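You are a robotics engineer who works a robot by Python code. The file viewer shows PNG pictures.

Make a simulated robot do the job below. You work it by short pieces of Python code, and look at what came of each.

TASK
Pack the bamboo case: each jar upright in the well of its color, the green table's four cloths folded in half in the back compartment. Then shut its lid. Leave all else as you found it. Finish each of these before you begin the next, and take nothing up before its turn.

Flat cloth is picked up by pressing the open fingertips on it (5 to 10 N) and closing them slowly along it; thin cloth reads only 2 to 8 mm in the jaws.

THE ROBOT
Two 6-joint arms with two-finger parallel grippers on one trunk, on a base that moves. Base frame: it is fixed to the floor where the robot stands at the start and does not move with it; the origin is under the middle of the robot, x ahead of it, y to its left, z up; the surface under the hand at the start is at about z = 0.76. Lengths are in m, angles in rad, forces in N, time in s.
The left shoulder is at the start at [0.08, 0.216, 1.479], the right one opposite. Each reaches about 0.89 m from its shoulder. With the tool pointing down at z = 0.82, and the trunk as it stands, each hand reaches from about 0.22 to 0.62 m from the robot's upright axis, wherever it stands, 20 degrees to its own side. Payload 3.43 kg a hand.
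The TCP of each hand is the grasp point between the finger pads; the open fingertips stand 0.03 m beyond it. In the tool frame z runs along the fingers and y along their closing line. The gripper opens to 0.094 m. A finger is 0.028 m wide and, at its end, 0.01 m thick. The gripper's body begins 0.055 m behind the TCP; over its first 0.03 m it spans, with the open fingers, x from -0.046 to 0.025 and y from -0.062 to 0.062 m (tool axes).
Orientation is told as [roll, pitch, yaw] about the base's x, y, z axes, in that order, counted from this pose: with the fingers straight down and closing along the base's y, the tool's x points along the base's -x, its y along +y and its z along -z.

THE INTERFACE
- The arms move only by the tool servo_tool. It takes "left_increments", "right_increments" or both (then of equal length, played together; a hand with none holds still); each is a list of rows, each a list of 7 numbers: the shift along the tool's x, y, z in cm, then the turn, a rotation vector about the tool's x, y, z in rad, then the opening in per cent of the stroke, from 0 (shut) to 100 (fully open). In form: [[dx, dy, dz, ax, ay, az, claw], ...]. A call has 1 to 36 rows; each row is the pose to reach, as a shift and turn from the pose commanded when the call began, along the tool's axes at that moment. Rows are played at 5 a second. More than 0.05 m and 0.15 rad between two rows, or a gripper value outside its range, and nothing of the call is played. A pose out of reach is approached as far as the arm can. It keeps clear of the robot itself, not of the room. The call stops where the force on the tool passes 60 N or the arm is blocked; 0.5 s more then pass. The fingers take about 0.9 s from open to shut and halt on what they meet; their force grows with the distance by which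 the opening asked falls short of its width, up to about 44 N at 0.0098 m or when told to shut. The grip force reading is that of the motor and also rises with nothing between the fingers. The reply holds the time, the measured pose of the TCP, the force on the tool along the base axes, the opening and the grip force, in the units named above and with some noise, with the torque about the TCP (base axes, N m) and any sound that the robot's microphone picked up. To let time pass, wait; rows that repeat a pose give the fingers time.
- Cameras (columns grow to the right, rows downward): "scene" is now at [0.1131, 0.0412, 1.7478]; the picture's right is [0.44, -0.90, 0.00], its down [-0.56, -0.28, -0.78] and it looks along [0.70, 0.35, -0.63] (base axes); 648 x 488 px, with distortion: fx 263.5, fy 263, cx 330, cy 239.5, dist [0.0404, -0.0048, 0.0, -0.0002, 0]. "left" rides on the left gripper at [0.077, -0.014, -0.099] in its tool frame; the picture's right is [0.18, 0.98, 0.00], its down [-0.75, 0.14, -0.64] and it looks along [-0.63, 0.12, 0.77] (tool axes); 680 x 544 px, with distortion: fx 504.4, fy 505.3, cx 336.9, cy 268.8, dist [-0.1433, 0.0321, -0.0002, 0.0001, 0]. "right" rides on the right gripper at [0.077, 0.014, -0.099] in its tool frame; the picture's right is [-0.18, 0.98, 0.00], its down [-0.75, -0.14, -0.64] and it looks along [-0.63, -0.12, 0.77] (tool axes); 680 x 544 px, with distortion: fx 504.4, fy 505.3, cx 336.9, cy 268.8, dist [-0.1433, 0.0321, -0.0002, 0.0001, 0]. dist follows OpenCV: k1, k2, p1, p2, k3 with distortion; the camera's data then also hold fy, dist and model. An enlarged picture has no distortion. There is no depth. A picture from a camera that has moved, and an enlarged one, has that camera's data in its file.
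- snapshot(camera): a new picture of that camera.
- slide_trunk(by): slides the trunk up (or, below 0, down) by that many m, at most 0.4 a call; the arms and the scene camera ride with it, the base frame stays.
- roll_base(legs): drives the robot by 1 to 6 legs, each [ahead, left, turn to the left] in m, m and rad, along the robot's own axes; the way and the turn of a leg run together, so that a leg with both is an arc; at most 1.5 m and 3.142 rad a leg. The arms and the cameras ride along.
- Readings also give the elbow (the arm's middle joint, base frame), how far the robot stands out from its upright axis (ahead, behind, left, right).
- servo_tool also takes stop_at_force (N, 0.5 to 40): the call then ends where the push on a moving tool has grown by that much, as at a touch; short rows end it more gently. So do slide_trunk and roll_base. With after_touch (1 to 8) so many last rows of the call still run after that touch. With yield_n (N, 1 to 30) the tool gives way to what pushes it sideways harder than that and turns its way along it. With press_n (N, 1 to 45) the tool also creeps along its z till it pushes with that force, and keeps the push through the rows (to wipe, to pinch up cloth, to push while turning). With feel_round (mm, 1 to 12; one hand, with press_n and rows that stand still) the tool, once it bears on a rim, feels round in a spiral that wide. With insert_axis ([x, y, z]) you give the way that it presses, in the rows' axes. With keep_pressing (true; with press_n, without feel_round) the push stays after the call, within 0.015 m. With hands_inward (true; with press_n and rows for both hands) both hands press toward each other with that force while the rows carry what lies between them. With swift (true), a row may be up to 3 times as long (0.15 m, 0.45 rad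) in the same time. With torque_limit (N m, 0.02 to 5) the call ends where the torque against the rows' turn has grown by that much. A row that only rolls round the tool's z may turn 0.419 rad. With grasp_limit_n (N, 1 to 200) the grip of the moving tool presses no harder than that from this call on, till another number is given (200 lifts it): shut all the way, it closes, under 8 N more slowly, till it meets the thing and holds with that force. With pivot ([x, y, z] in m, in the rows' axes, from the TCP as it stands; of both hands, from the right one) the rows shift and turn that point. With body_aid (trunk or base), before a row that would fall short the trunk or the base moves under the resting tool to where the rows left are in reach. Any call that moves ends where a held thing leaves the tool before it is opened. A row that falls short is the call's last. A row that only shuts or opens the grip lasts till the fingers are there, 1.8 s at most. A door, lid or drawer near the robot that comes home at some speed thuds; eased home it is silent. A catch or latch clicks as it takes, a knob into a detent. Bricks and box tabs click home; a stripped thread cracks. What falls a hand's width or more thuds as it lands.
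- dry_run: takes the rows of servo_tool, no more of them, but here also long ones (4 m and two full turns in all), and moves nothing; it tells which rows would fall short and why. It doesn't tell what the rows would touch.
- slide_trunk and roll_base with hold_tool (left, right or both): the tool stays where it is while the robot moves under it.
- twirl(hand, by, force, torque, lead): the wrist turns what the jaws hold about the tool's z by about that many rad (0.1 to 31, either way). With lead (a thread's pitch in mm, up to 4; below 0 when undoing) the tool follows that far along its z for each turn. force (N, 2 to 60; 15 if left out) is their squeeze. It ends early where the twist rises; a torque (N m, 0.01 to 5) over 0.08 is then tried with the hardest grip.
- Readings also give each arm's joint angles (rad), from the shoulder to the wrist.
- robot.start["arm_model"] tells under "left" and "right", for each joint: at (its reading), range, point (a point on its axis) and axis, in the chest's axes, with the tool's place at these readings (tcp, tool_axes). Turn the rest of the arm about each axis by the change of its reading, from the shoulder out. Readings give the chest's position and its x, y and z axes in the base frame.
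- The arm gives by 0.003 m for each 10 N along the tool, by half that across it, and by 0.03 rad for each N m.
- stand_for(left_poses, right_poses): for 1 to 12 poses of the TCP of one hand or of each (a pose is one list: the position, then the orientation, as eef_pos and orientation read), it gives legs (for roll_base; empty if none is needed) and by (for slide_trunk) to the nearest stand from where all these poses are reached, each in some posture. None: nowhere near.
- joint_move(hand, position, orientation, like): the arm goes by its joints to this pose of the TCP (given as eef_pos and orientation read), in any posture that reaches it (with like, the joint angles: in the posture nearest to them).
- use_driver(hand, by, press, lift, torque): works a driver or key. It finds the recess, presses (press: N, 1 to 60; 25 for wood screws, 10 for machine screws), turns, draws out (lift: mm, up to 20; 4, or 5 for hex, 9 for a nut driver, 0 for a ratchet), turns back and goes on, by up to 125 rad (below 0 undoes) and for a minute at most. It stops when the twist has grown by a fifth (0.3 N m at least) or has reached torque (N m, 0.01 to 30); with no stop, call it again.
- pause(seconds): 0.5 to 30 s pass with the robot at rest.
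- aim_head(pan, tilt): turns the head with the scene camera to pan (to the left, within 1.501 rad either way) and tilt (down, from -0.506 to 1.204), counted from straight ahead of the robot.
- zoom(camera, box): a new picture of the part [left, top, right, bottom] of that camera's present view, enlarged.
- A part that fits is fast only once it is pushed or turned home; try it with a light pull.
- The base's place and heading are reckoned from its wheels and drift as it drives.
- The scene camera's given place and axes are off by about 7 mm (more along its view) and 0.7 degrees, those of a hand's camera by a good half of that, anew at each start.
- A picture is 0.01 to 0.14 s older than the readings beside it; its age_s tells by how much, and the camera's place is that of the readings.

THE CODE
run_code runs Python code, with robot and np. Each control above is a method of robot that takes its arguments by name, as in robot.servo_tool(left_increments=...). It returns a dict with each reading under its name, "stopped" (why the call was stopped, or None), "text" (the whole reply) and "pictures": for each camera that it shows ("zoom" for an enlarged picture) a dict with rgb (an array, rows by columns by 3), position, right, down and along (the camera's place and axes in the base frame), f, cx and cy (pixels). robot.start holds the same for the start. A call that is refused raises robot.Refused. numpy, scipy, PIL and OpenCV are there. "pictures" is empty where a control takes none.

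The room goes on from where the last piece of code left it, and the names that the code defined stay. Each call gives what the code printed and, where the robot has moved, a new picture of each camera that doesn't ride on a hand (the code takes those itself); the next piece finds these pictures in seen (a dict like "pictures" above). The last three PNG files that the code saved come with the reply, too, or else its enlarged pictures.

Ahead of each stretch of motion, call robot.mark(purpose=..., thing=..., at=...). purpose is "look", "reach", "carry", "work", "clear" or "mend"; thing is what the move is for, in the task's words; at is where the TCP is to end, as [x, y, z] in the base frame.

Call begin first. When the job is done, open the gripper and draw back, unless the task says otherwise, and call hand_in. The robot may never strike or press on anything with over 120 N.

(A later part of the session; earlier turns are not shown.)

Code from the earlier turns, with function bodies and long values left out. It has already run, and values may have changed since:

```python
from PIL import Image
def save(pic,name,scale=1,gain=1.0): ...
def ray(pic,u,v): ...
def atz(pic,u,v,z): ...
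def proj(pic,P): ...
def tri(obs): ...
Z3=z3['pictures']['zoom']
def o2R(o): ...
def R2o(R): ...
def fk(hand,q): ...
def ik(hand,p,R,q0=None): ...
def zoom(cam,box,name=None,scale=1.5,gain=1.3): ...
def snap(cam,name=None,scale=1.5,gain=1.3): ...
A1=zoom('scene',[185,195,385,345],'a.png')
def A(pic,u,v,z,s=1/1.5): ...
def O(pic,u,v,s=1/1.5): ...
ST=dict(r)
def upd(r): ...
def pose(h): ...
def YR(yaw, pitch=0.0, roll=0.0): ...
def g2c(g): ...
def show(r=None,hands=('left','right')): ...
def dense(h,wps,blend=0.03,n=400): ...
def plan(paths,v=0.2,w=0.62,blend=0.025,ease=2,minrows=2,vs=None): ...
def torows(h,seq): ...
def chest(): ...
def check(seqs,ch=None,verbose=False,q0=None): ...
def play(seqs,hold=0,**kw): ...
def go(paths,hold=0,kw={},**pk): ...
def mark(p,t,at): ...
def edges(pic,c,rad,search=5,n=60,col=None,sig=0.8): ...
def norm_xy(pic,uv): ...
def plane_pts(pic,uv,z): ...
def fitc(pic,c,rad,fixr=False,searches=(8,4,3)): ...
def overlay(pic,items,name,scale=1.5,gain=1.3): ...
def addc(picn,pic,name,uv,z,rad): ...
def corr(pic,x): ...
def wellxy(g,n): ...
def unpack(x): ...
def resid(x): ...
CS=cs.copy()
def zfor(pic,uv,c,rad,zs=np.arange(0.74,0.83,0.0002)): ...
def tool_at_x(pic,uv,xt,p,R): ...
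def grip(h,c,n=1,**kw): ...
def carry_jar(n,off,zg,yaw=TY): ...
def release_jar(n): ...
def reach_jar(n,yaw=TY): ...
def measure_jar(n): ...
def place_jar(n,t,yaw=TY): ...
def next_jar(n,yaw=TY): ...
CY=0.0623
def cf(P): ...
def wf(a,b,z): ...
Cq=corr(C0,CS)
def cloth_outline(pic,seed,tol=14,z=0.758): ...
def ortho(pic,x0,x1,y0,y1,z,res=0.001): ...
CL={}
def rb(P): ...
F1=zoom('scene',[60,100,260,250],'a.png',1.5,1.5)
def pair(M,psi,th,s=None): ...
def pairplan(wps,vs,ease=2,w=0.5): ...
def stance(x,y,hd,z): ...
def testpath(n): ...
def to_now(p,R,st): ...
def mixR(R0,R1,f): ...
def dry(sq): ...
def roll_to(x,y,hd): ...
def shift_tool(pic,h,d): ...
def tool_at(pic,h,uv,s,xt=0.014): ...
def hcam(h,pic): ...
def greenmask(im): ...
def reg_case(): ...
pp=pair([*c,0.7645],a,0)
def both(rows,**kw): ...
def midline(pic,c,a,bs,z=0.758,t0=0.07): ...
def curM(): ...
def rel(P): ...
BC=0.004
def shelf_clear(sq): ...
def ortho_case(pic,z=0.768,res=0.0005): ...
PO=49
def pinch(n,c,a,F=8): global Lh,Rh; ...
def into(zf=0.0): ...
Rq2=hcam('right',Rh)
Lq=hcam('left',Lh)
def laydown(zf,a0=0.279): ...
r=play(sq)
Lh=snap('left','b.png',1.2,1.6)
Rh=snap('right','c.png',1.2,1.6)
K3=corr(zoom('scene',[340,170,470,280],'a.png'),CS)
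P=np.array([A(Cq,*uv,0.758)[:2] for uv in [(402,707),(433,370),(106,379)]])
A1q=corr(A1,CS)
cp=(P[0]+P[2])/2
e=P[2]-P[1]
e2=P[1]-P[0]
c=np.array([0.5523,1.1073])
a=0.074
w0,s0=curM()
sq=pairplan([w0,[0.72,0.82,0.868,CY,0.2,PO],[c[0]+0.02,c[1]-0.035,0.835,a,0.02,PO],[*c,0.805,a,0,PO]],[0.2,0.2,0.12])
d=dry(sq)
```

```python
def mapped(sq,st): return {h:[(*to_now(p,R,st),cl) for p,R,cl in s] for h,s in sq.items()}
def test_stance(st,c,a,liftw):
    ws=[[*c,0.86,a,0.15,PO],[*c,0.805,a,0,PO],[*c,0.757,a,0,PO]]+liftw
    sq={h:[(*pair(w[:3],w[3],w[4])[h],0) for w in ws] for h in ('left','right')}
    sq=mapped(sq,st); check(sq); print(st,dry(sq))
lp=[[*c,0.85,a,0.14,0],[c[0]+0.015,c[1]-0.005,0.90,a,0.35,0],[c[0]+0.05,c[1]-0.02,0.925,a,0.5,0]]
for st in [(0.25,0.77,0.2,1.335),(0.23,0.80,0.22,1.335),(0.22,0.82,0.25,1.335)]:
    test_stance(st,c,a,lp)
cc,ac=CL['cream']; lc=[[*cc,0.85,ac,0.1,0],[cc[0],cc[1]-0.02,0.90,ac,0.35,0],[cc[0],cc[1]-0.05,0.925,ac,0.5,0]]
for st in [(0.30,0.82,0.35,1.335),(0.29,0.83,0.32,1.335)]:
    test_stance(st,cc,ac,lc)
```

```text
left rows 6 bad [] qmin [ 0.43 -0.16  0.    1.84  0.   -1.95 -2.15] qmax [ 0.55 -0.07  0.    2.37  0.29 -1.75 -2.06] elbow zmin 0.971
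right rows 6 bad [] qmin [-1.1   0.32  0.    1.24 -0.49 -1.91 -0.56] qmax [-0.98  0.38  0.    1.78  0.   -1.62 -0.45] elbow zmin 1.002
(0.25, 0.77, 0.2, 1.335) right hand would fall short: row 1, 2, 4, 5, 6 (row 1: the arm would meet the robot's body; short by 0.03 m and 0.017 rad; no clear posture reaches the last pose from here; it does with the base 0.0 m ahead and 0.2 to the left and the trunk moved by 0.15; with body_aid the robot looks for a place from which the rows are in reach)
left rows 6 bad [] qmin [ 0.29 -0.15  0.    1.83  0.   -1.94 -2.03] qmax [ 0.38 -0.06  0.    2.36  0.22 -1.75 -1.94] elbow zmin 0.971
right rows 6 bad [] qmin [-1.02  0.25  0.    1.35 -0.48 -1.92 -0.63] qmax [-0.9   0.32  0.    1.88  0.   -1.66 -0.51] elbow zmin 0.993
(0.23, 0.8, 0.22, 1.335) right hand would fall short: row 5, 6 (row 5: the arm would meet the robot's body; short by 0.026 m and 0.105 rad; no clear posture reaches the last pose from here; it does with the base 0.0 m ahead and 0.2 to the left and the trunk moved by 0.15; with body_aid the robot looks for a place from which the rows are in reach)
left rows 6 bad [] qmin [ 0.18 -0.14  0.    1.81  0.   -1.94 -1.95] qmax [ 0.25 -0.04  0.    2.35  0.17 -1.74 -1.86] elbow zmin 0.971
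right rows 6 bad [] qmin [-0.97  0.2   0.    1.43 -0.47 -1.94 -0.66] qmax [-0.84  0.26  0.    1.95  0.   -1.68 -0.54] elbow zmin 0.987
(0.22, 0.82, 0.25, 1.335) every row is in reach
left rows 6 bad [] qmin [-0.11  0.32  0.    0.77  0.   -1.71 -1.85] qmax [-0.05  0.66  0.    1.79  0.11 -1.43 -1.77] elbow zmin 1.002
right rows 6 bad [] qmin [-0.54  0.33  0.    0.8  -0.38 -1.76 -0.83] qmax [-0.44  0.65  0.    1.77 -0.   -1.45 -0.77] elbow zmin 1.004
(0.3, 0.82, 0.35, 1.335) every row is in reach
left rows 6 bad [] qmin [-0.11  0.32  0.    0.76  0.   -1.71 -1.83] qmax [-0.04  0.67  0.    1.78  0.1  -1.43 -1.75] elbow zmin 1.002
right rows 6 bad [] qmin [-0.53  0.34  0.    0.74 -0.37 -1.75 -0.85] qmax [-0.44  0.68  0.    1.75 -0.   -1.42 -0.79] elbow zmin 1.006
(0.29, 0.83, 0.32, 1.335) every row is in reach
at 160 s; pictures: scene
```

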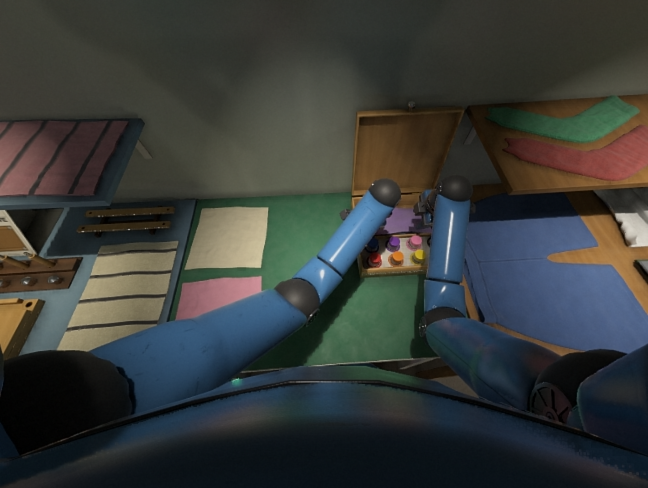

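```python
Q1=(0.21,0.84,0.27,1.335)
def premap(M,psi,st):
    c1,R1=stance(*st); c0,R0=chest(); h0=np.arctan2(R0[1,0],R0[0,0])
    P=c0+R0@(R1.T@(np.array(M)-c1)); P[2]=M[2]
    return [*P,psi-st[2]+h0]
pm=premap([*c,0.81],a,Q1); print(pm)
w0,s0=curM()
sq=pairplan([w0,[0.73,0.80,0.868,-0.08,0.17,PO],[*pm,0,PO]],[0.2,0.17])
check(sq); d=dry(sq); print(d); assert 'short' not in d
mark('reach','pink cloth',pair([*c,0.762],a,0)['right'][0])
r=play(sq); show(r); assert not r['stopped']
K3=corr(zoom('scene',[345,175,455,258],'a.png'),CS)
r=roll_to(*Q1[:3]); show(r); print(ST['robot x, y, heading'],ST['stands out'])
Lh=snap('left','b.png',1.2,1.6);Rh=snap('right','c.png',1.2,1.6)
print(curM())
print(midline(hcam('right',Rh),c,a,[-0.1,-0.082,-0.05,-0.03,0],t0=0.1))
print(midline(hcam('left',Lh),c,a,[0.1,0.082,0.05,0.03,0],t0=0.1))
```

```text
[np.float64(0.6519232949803929), np.float64(0.9338299623292862), np.float64(0.81), np.float64(-0.19919998907740044)]
left rows 14 bad [] qmin [-0.67 -0.03  0.    1.27 -0.2  -1.92 -1.86] qmax [ 0.09  0.56  0.    1.97  0.01 -1.59 -0.87] elbow zmin 0.972
right rows 14 bad [] qmin [-0.78  0.15  0.    1.64 -0.09 -1.91 -1.77] qmax [ 0.15  0.28  0.    1.9   0.06 -1.68 -0.6 ] elbow zmin 0.982
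every row is in reach
left p [0.6673, 1.0144, 0.8407] o [0.0, 0.002, -1.77] F [-1.1, -0.1, 1.5] gap 0.0474 gf 0.1
right p [0.6343, 0.8527, 0.8378] o [-0.003, 0.007, 1.375] F [1.3, -0.7, -0.1] gap 0.047 gf 0.1
["left joints allow a turn about the tool's z of: [1.047, -4.712]", "right joints allow a turn about the tool's z of: [3.491, -2.269]"]
t 163.1 chest [0.2502, 0.7689, 1.3347]
left p [0.543, 1.1893, 0.8409] o [0.002, 0.002, -1.497] F [-0.4, 0.0, 2.0] gap 0.0474 gf 0.1
right p [0.5546, 1.0248, 0.8382] o [-0.005, 0.007, 1.648] F [-1.5, 0.5, -0.9] gap 0.047 gf 0.1
t 164.9 chest [0.2064, 0.8415, 1.3347]
[0.2086, 0.8385, 0.271] [0.47, 0.35, 0.35, 0.38]
([np.float64(0.5489105809056254), np.float64(1.1069832295787903), np.float64(0.8095506149934351), np.float64(0.07095490923740787), np.float64(0.0035190223582730377), 49.0], np.float64(0.08259986911712003))
[[-0.1    -0.1282  0.1274 -0.0004  0.2556]
 [-0.082  -0.127   0.1264 -0.0003  0.2534]
 [-0.05   -0.1252  0.1268  0.0008  0.252 ]
 [-0.03   -0.125   0.1296  0.0023  0.2546]
 [ 0.     -0.1274  0.133   0.0028  0.2604]]
[[ 0.1        nan  0.1284     nan     nan]
 [ 0.082  -0.1298  0.1302  0.0002  0.26  ]
 [ 0.05   -0.1288  0.132   0.0016  0.2608]
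 [ 0.03   -0.1294  0.1352  0.0029  0.2646]
 [ 0.     -0.1312  0.1364  0.0026  0.2676]]
at 165 s; pictures: scene, a.png, b.png, c.png
```

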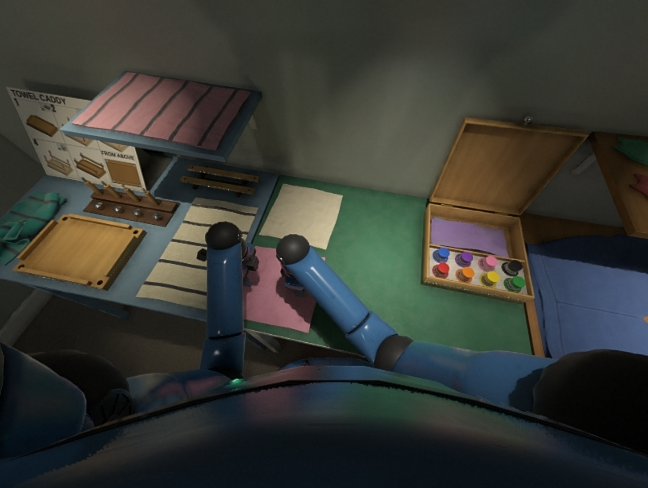

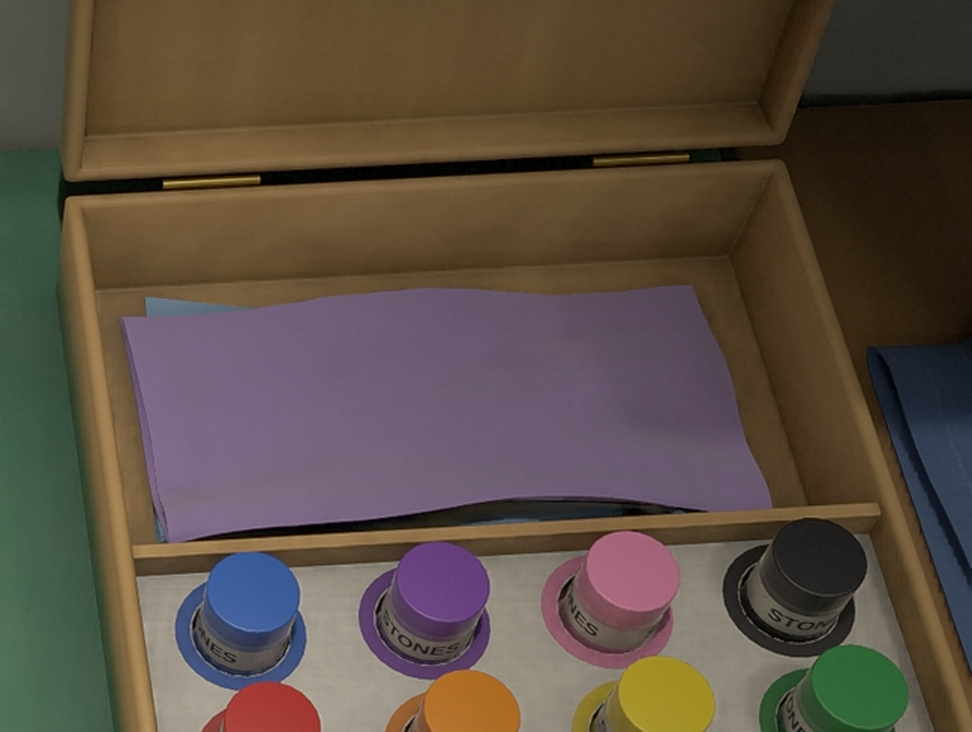

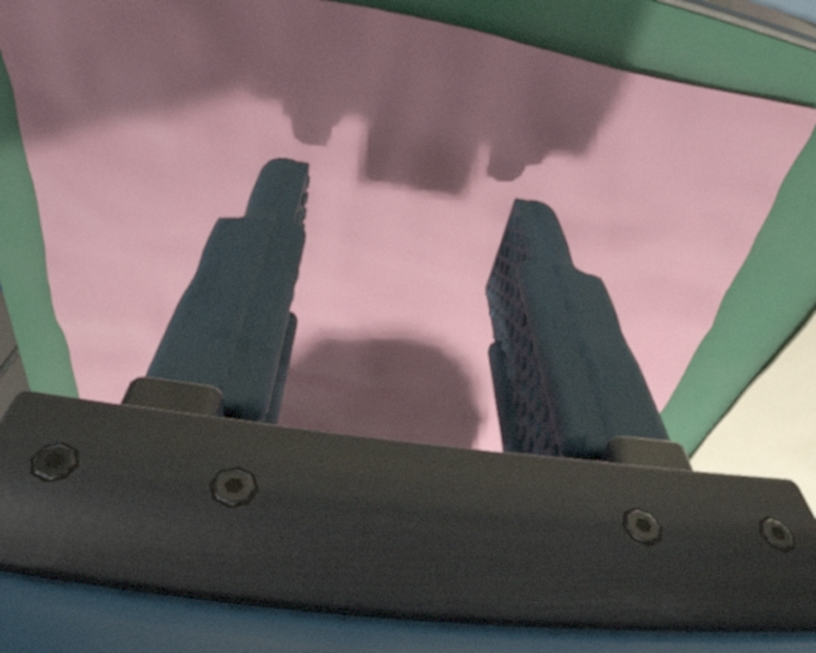

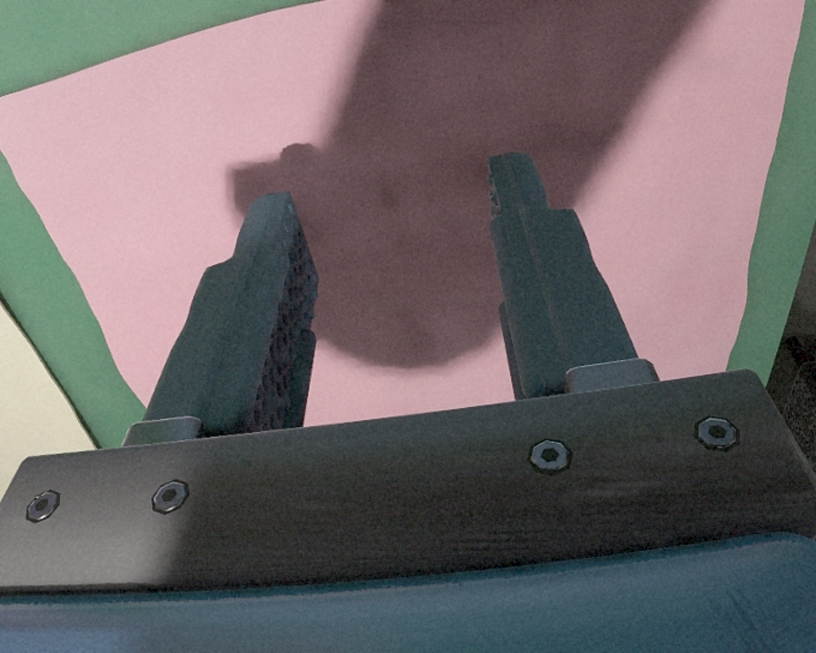

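```python
print('sides',A(hcam('right',Rh),200,33,0.758,1/1.2)[:2]-c,A(hcam('left',Lh),480,31,0.758,1/1.2)[:2]-c)
pinch('pink',c,a)
K5=corr(zoom('scene',[215,235,345,345],'a.png'),CS)
print(midline(K5,c,a,[-0.11,-0.082,-0.03,0,0.03]))
```

```text
sides [ 0.055  -0.1265] [0.0027 0.1215]
left p [0.5466, 1.1873, 0.7914] o [0.002, 0.003, -1.497] F [-0.6, -0.2, 7.1] gap 0.0459 gf 0.0
right p [0.5589, 1.025, 0.7918] o [-0.002, -0.003, 1.649] F [1.2, -1.0, 7.3] gap 0.0455 gf 0.1
["left joints allow a turn about the tool's z of: [1.047, -4.712]", "right joints allow a turn about the tool's z of: [3.491, -2.269]"]
t 167.8 chest [0.2068, 0.8395, 1.3348]
left p [0.5475, 1.1877, 0.7913] o [0.005, 0.002, -1.499] F [-1.3, -0.2, 7.7] gap 0.0019 gf 43.8
right p [0.5588, 1.025, 0.7918] o [0.004, -0.005, 1.641] F [0.2, 1.3, 6.1] gap 0.0022 gf 38.7
["left joints allow a turn about the tool's z of: [1.047, -4.712]", "right joints allow a turn about the tool's z of: [3.491, -2.269]"]
t 171.7 chest [0.2064, 0.8396, 1.3347]
[[-0.1        nan     nan     nan     nan]
 [-0.082      nan  0.1124     nan     nan]
 [-0.06       nan  0.1122     nan     nan]
 [-0.04   -0.1114  0.1142  0.0014  0.2256]]
[[0.1       nan    nan    nan    nan]
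 [0.082     nan 0.1192    nan    nan]
 [0.06      nan 0.1208    nan    nan]
 [0.04      nan 0.1212    nan    nan]]
[[-0.11   -0.1116  0.1162  0.0023  0.2278]
 [-0.082  -0.1098  0.1358  0.013   0.2456]
 [-0.03   -0.1106     nan     nan     nan]
 [ 0.     -0.111      nan     nan     nan]
 [ 0.03   -0.1106  0.1164  0.0029  0.227 ]]
at 172 s; pictures: scene, b.png, c.png, a.png
```

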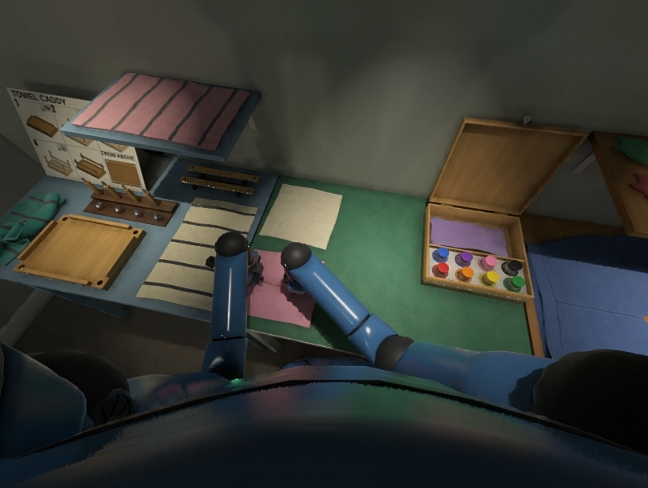

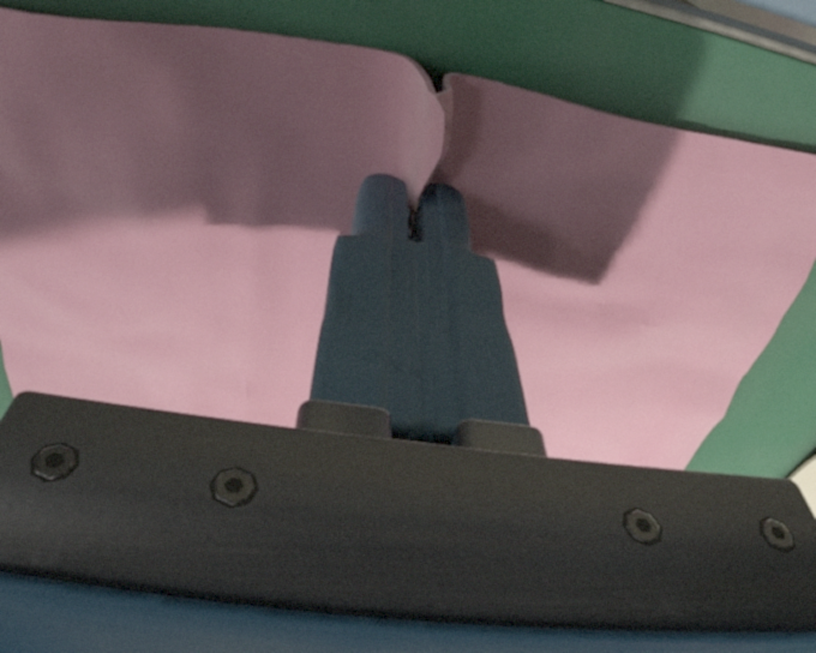

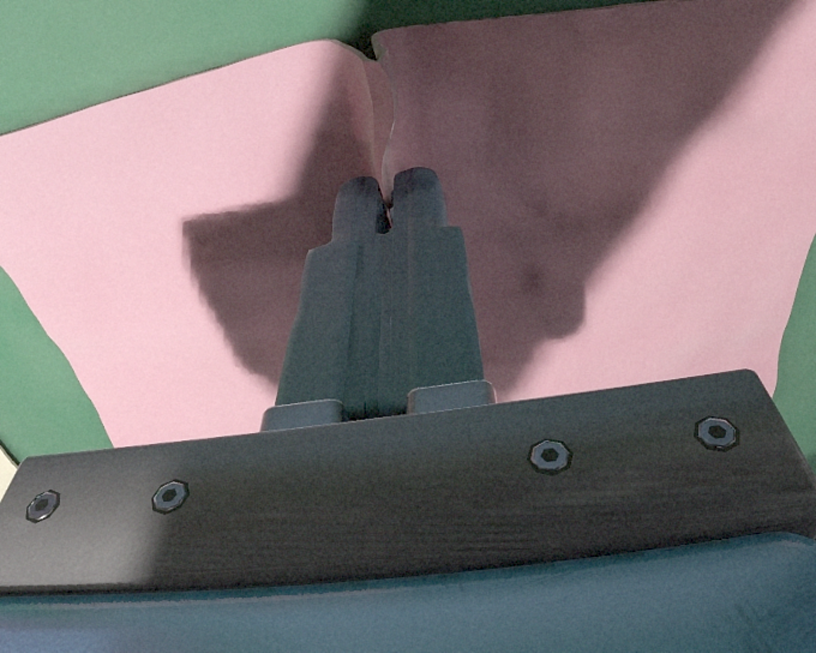

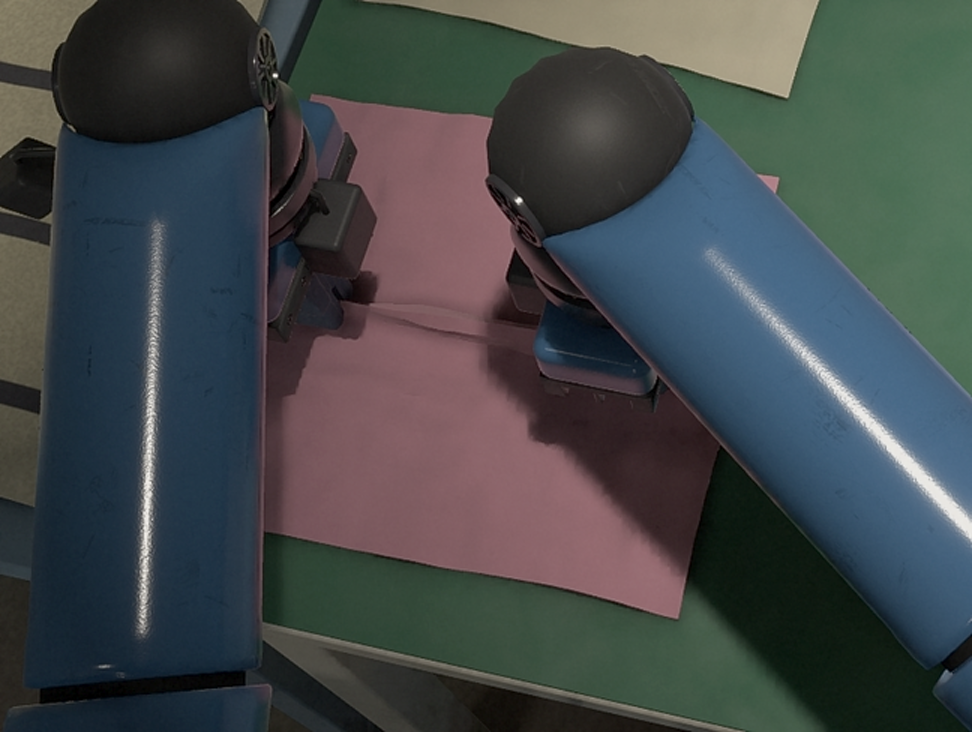

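```python
w0,s0=curM(); print(w0,s0)
sq=pairplan([w0,[*c,0.85,a,0.13,0],[c[0]+0.012,c[1]-0.005,0.898,a,0.33,0],[c[0]+0.075,c[1]-0.02,0.935,a+0.08,0.55,0]],[0.08,0.1,0.12])
check(sq); d=dry(sq); print(d); assert 'short' not in d
mark('carry','pink cloth',pair(wf(0.155,BC,0.8),CY,0.3)['right'][0])
r=play(sq); show(r); assert not r['stopped']
assert min(ST['left_finger_gap'],ST['right_finger_gap'])>0.0012
Lh=snap('left','b.png',1.2,1.6);Rh=snap('right','c.png',1.2,1.6)
```

```text
[np.float64(0.5531575415261538), np.float64(1.1064559079905185), np.float64(0.7615505249971737), np.float64(0.06768533261724964), np.float64(0.0004895819653076208), 0.0] 0.0815017004066458
left rows 14 bad [] qmin [ 0.03 -0.11  0.    1.81  0.   -1.91 -1.87] qmax [ 0.13 -0.04  0.    2.31  0.11 -1.68 -1.68] elbow zmin 0.971
right rows 14 bad [] qmin [-0.89  0.17  0.    1.52 -0.44 -1.94 -0.83] qmax [-0.77  0.21  0.    2.01 -0.   -1.72 -0.58] elbow zmin 0.984
every row is in reach
left p [0.5997, 1.1664, 0.9568] o [0.543, -0.007, -1.415] F [1.1, 0.6, -2.0] gap 0.0019 gf 43.9
right p [0.6247, 1.0043, 0.9571] o [-0.552, 0.002, 1.726] F [0.0, 2.9, -0.9] gap 0.0019 gf 39.0
["left joints allow a turn about the tool's z of: [1.222, -4.538]", "right joints allow a turn about the tool's z of: [3.84, -2.094]"]
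t 175.1 chest [0.2077, 0.8404, 1.3347]
at 176 s; pictures: scene, b.png, c.png
```

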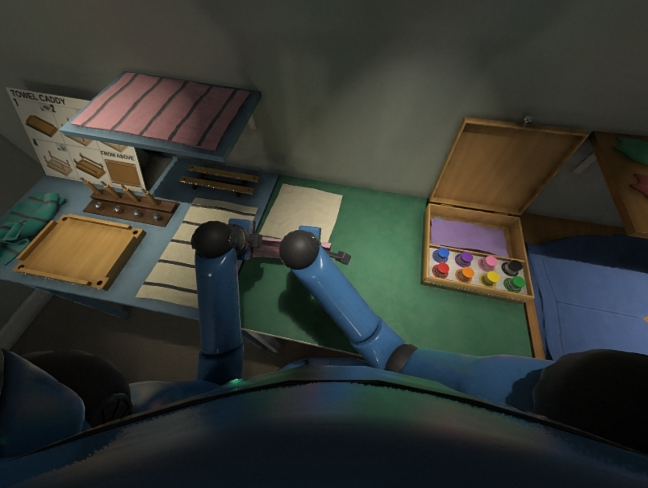

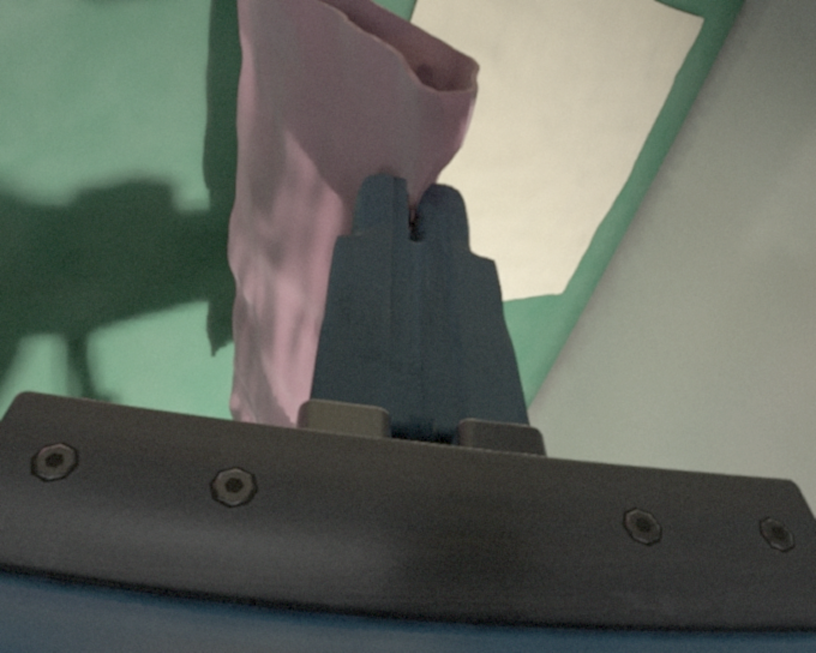

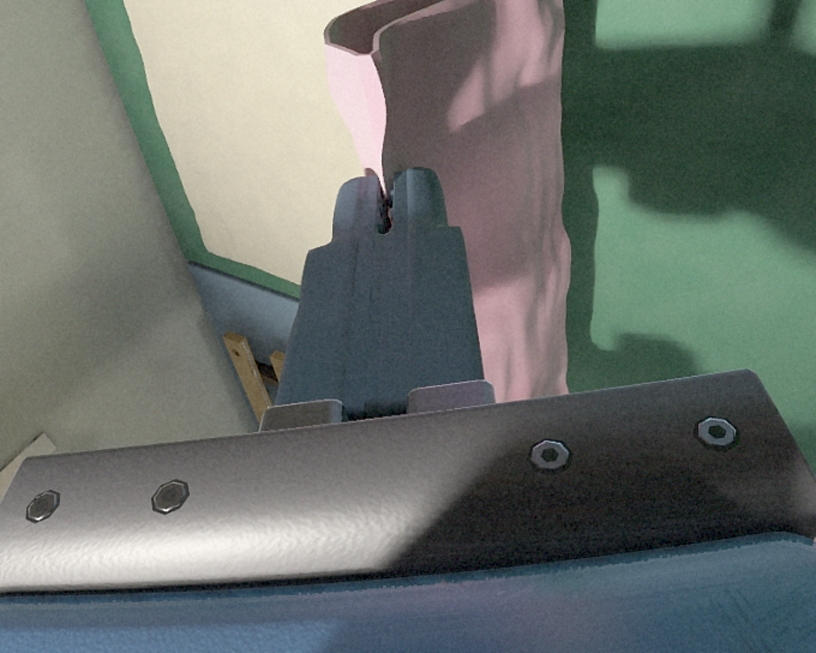

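```python
r=roll_to(0.253,0.768,-0.006); show(r); print(ST['robot x, y, heading'])
assert not r['stopped']
ds,q=reg_case(); print(ds, ds[:,2:].mean(0))
Rh=snap('right','c.png',1.2,1.6)
```

```text
left p [0.7155, 0.9831, 0.9568] o [0.541, 0.0, -1.681] F [-0.3, -1.7, -1.2] gap 0.0019 gf 43.8
right p [0.6961, 0.8202, 0.9573] o [-0.552, 0.002, 1.461] F [1.1, 4.3, -1.3] gap 0.0019 gf 38.4
t 177.9 chest [0.2511, 0.7714, 1.3347]
[0.25, 0.7711, 0.004]
[[ 0.7707  0.6279 -0.0011  0.001 ]
 [ 0.7751  0.558  -0.0012  0.0012]
 [ 0.7794  0.4881 -0.0017  0.0006]
 [ 0.7838  0.4182 -0.0004  0.0008]
 [ 0.7169  0.6245 -0.0011  0.0023]
 [ 0.7213  0.5546 -0.001   0.001 ]
 [ 0.7256  0.4847 -0.0001  0.0008]
 [ 0.73    0.4148 -0.      0.0009]] [-0.0008  0.0011]
at 179 s; pictures: scene, c.png
```

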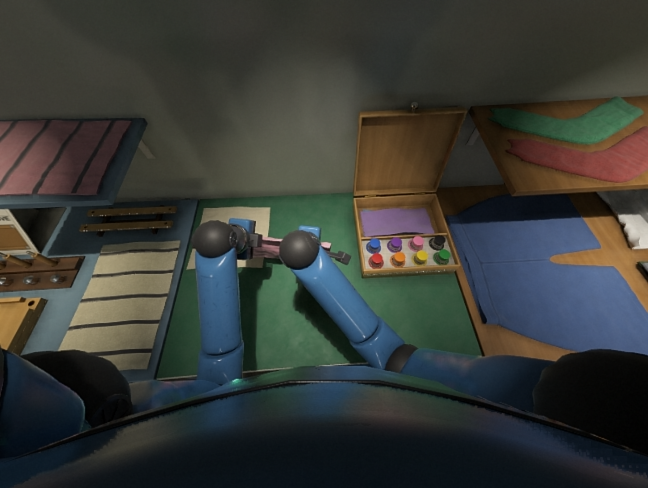

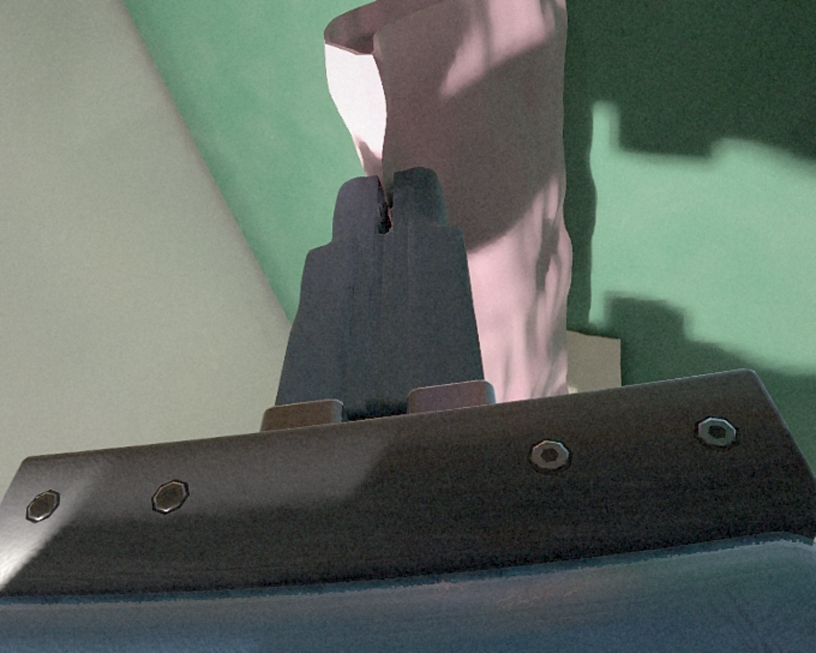

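```python
BC=0.007
def into(zf=0.0):
    return [[*wf(0.205,0.285,0.955),CY,0.72,0],[*wf(0.232,0.031,0.951),CY,0.92,0],[*wf(0.245,0.024,0.927),CY,0.9,0],[*wf(0.268,BC,0.905+zf*0.5),CY,0.8,0]]
def laydown(zf,a0=0.278):
    return [[*wf(a0,BC,0.884+zf*0.5),CY,0.7,0],[*wf(0.235,BC,0.84+zf),CY,0.54,0],[*wf(0.19,BC,0.808+zf),CY,0.39,0],[*wf(0.162,BC,0.794+zf),CY,0.32,0],[*wf(0.154,BC,0.786+zf),CY,0.31,0]]
w0,s0=curM()
sq=pairplan([w0]+into(0.01),[0.13,0.13,0.06,0.05])
check(sq); d=dry(sq); print(d,shelf_clear(sq))
assert 'short' not in d and shelf_clear(sq)>0.011
r=play(sq); show(r); assert not r['stopped']
Lh=snap('left');Rh=snap('right')
im=np.hstack([Lh['rgb'],Rh['rgb']]); Image.fromarray((255*(im/255.)**(1/1.5)).astype(np.uint8)).save('b.png')
K3=corr(zoom('scene',[340,150,470,260],'a.png'),CS)
```

```text
left rows 25 bad [] qmin [-0.73 -0.08  0.    0.9  -0.66 -1.67 -1.67] qmax [ 0.01  0.73  0.    2.3   0.07 -1.08 -0.68] elbow zmin 0.971
right rows 25 bad [] qmin [-0.8   0.17  0.    1.54 -0.44 -1.79 -1.88] qmax [ 0.24  0.36  0.    2.    0.25 -1.09 -0.84] elbow zmin 0.984
every row is in reach 0.021449275076982403
left p [0.9291, 0.6185, 0.9309] o [0.798, 0.0, -1.508] F [-2.1, -0.1, 0.7] gap 0.0019 gf 44.6
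right p [0.9397, 0.4551, 0.9305] o [-0.799, -0.002, 1.634] F [1.6, 2.6, -1.8] gap 0.0022 gf 38.5
["left joints allow a turn about the tool's z of: [2.269, -3.665]", "right joints allow a turn about the tool's z of: [4.887, -1.047]"]
t 184.2 chest [0.2513, 0.7717, 1.3347]
at 185 s; pictures: scene, b.png, a.png
```

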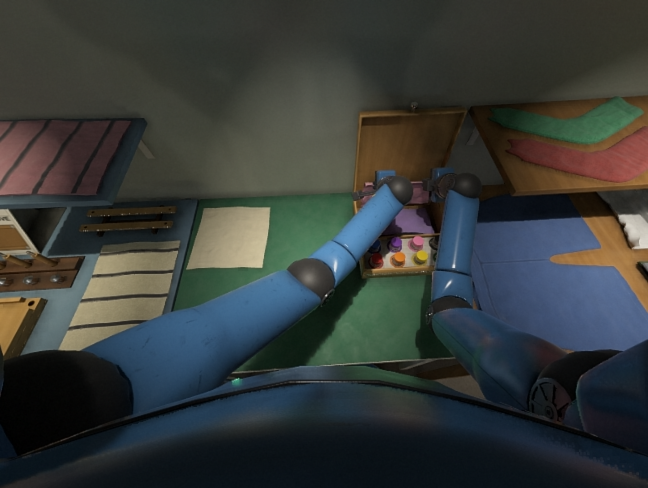

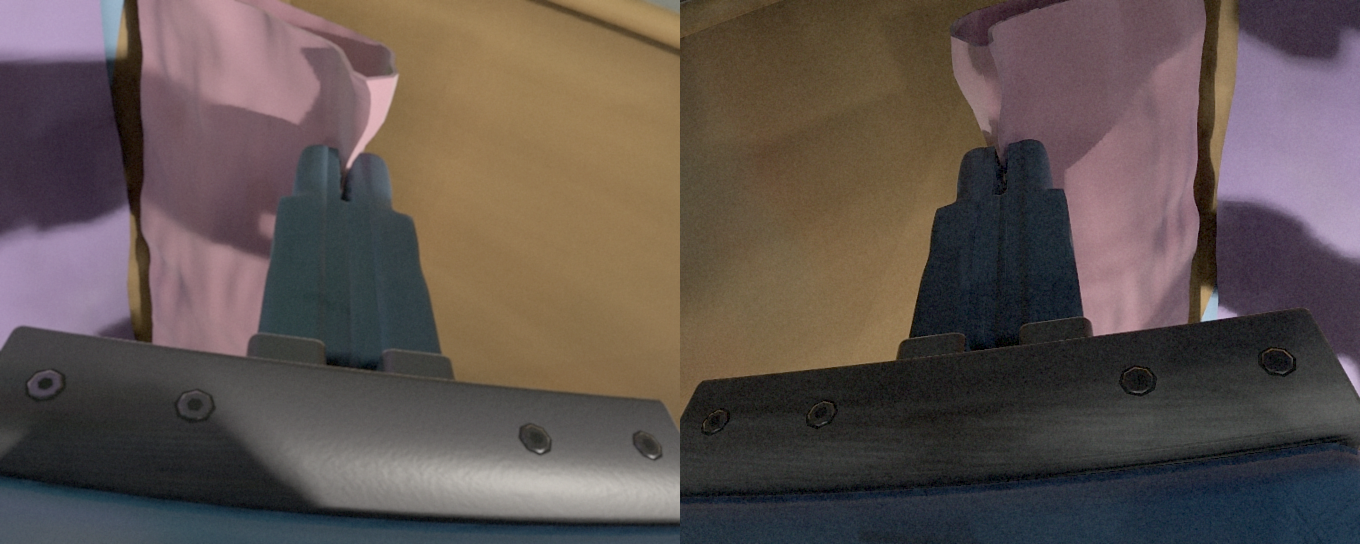

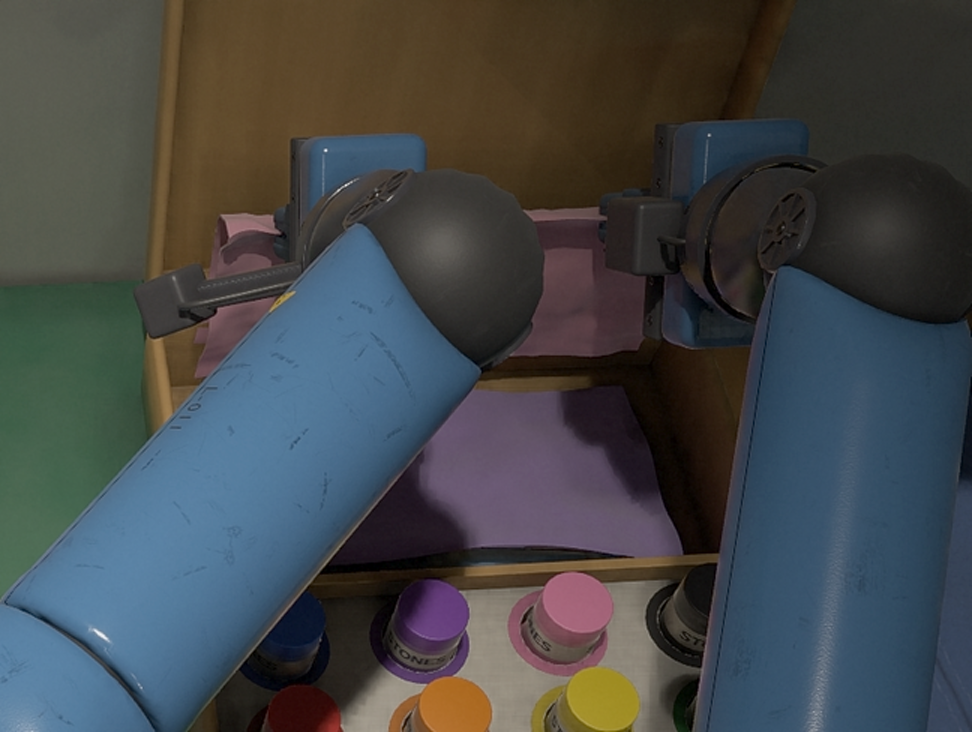

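```python
w0,s0=curM()
sq=pairplan([w0]+laydown(0.010,0.276),[0.05,0.06,0.06,0.05,0.04])
check(sq); d=dry(sq); print(d,shelf_clear(sq))
assert 'short' not in d and shelf_clear(sq)>0.011
r=play(sq); show(r)
def handpics(name='b.png'):
    global Lh,Rh
    Lh=snap('left');Rh=snap('right')
    im=np.hstack([Lh['rgb'],Rh['rgb']]); Image.fromarray((255*(im/255.)**(1/1.5)).astype(np.uint8)).save(name)
handpics()
K3=corr(zoom('scene',[340,170,470,280],'a.png'),CS)
```

```text
left rows 19 bad [] qmin [-0.72  0.71  0.    0.71 -0.59 -1.27 -0.75] qmax [-0.67  0.82  0.    0.88 -0.23 -1.05 -0.68] elbow zmin 1.083
right rows 19 bad [] qmin [ 0.22  0.29  0.    1.42  0.09 -1.46 -1.88] qmax [ 0.25  0.42  0.    1.52  0.23 -1.13 -1.86] elbow zmin 0.998
every row is in reach 0.040391401550964545
left p [0.8274, 0.6115, 0.8244] o [0.318, 0.002, -1.508] F [1.4, 0.1, 3.3] gap 0.0019 gf 44.3
right p [0.838, 0.4484, 0.8244] o [-0.311, 0.005, 1.634] F [2.0, 2.6, 1.6] gap 0.0019 gf 38.8
["left joints allow a turn about the tool's z of: [2.269, -3.665]", "right joints allow a turn about the tool's z of: [4.887, -1.047]"]
t 188.8 chest [0.2513, 0.7715, 1.3347]
at 189 s; pictures: scene, b.png, a.png
```

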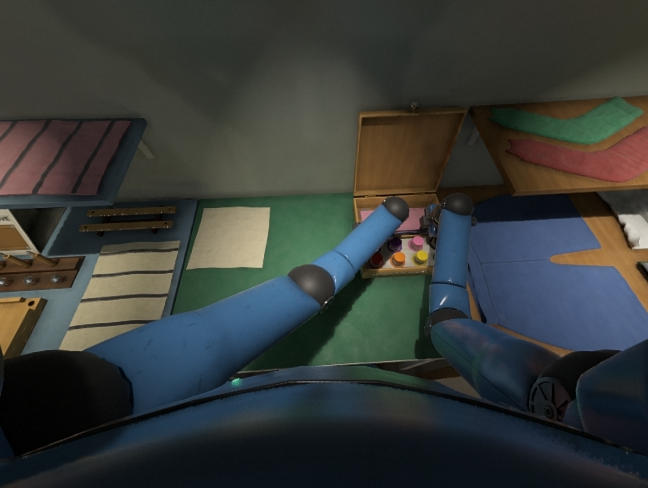

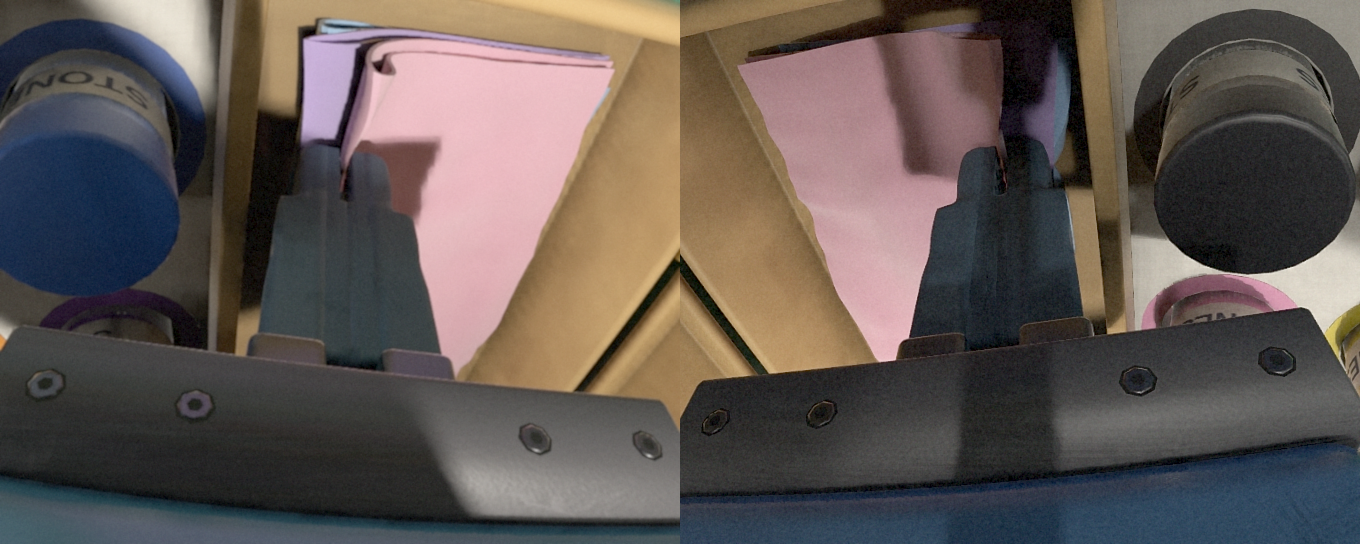

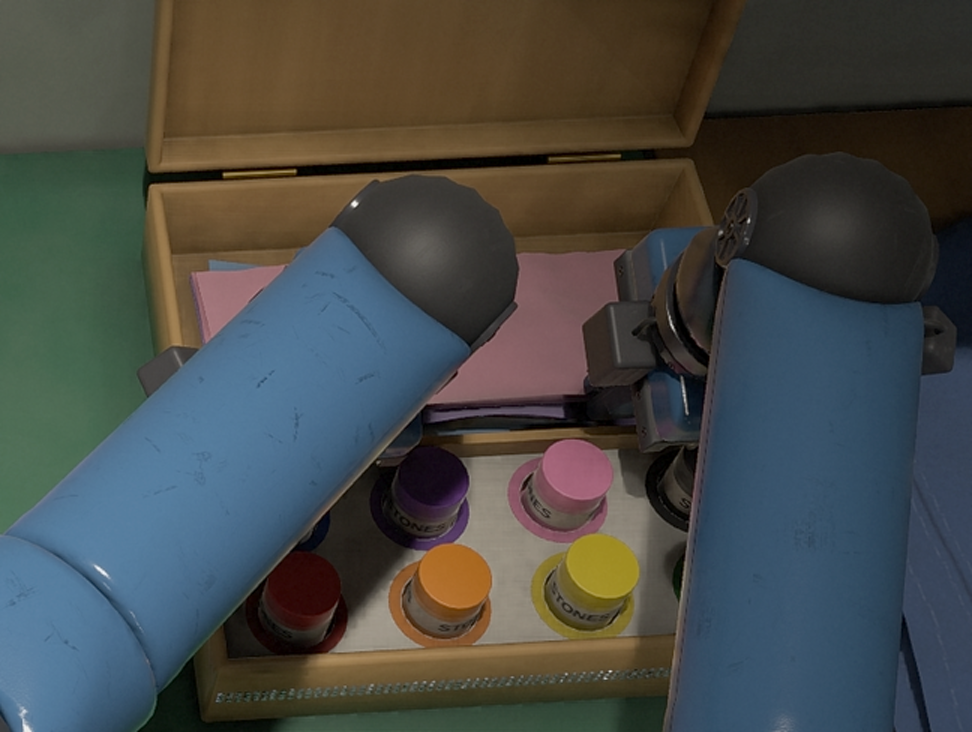

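```python
mark('clear','pink cloth',pose('right')[0]+[0,0,0.08])
r=both([[0,0,0,0,0,0,18]]); show(r)
Q2=(0.295,0.825,0.34,1.335)
c,a=CL['cream']; c=c+[-0.0003,0.001]
pm=premap([*c,0.81],a,Q2); print(pm)
w0,s0=curM()
sq=pairplan([w0,[*wf(0.152,BC,0.818),CY,0.3,20],[*wf(0.155,BC+0.005,0.856),CY,0.32,34],[*wf(0.155,0.04,0.868),CY,0.3,PO],[pm[0]-0.005,pm[1]-0.06,0.865,pm[3]+0.08,0.07,PO],[*pm,0,PO]],[0.05,0.08,0.12,0.18,0.14])
check(sq); d=dry(sq); print(d); assert 'short' not in d
mark('reach','cream cloth',pair([*c,0.762],a,0)['right'][0])
r=play(sq); show(r); assert not r['stopped']
K3=corr(zoom('scene',[345,175,455,258],'a.png'),CS)
Fq=corr(F1,CS); print('left shelf',A(Fq,585,103,1.091),A(Fq,457,430,1.091))
F2=corr(zoom('scene',[20,100,200,235],'b.png'),CS)
```

```text
left p [0.8283, 0.6116, 0.8249] o [0.312, 0.002, -1.508] F [1.2, 3.0, 1.2] gap 0.0166 gf 0.2
right p [0.8391, 0.4482, 0.8252] o [-0.312, -0.002, 1.635] F [4.4, 1.7, 2.8] gap 0.0166 gf 0.1
["left joints allow a turn about the tool's z of: [2.269, -3.665]", "right joints allow a turn about the tool's z of: [4.887, -1.047]"]
t 190.2 chest [0.2518, 0.7719, 1.3347]
[np.float64(0.8659752054936142), np.float64(0.8722590881794403), np.float64(0.81), np.float64(-0.3305843297626831)]
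left rows 18 bad [] qmin [-0.72  0.53  0.    0.79 -0.23 -1.76 -1.83] qmax [-0.07  0.71  0.    1.34  0.01 -1.28 -0.75] elbow zmin 1.041
right rows 18 bad [] qmin [-0.44  0.29  0.    1.01 -0.05 -1.82 -1.88] qmax [ 0.25  0.62  0.    1.67  0.09 -1.47 -0.8 ] elbow zmin 0.998
every row is in reach
left p [0.8915, 0.9502, 0.84] o [0.002, -0.003, -1.899] F [-2.4, -1.1, -0.7] gap 0.0462 gf 0.0
right p [0.8384, 0.7951, 0.8379] o [-0.004, 0.005, 1.239] F [0.9, -0.5, -0.2] gap 0.0459 gf 0.1
["left joints allow a turn about the tool's z of: [1.047, -4.712]", "right joints allow a turn about the tool's z of: [3.665, -2.094]"]
t 194.3 chest [0.2512, 0.7718, 1.3347]
left shelf [1.0227 1.2891 1.091 ] [0.7353 1.2666 1.091 ]
at 194 s; pictures: scene, a.png, b.png
```

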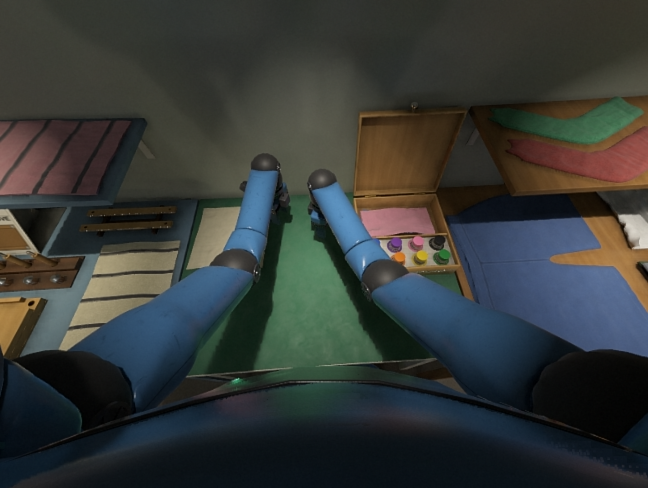

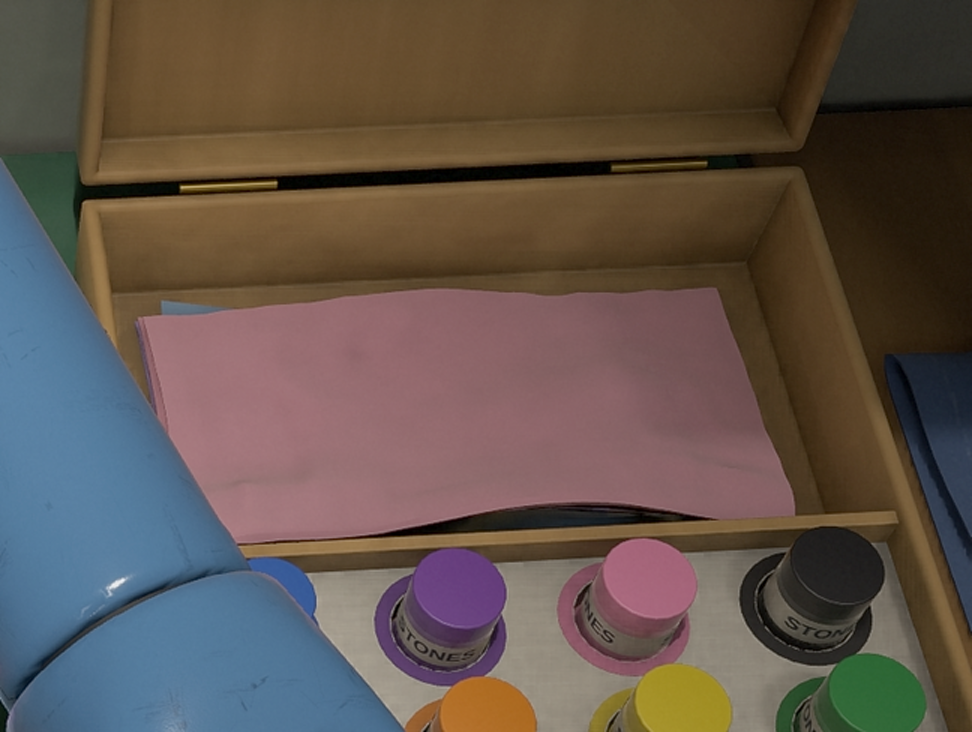

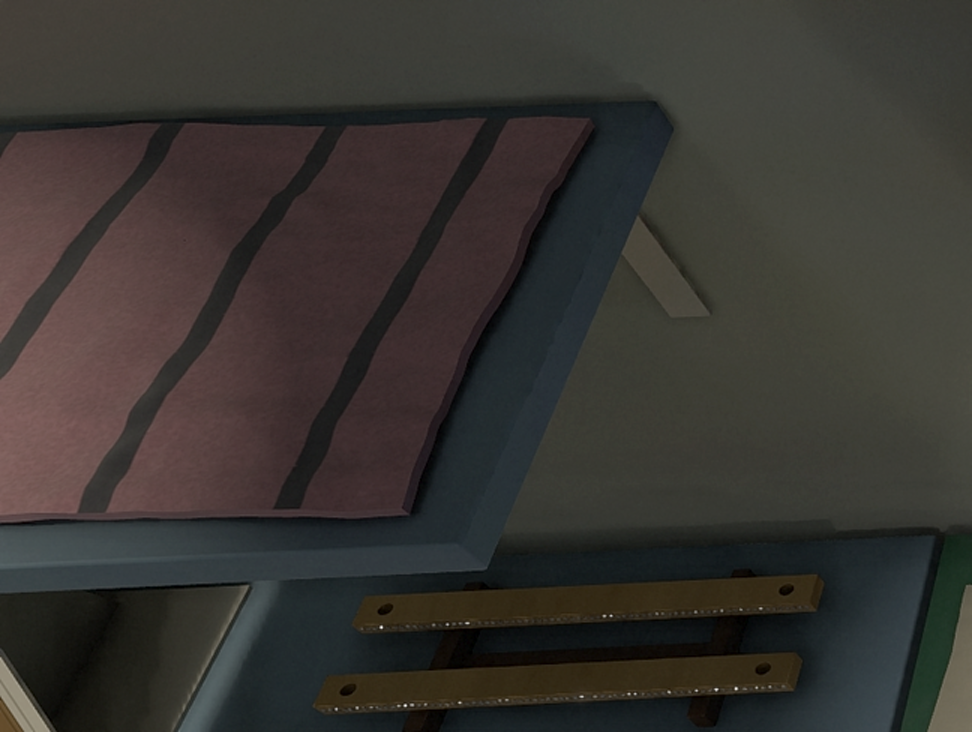

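```python
print(tri([O(Fq,585,103),O(F2,655,100)]),tri([O(Fq,457,430),O(F2,463,543)]),tri([O(Fq,468,448),O(F2,486,569)]))
print(A(F2,655,100,1.091),A(F2,463,543,1.091),A(F2,486,569,1.071))
pp=pair([*c,0.81],a,0); print(pp['left'][0]-0.205*pp['left'][1][:,2])
```

```text
(array([1.0167, 1.2847, 1.0957]), [np.float64(0.00013858784957058), np.float64(0.00013858784957061966)]) (array([0.7135, 1.2425, 1.1184]), [np.float64(0.0003204874610601908), np.float64(0.00032048746106002864)]) (array([0.7162, 1.2483, 1.099 ]), [np.float64(0.000247611006199792), np.float64(0.00024761100619941914)])
[1.0235 1.2898 1.091 ] [0.7354 1.2711 1.091 ] [0.737 1.276 1.071]
[0.8411 1.2052 1.045 ]
at 194 s; pictures: none, as the robot has not moved
```

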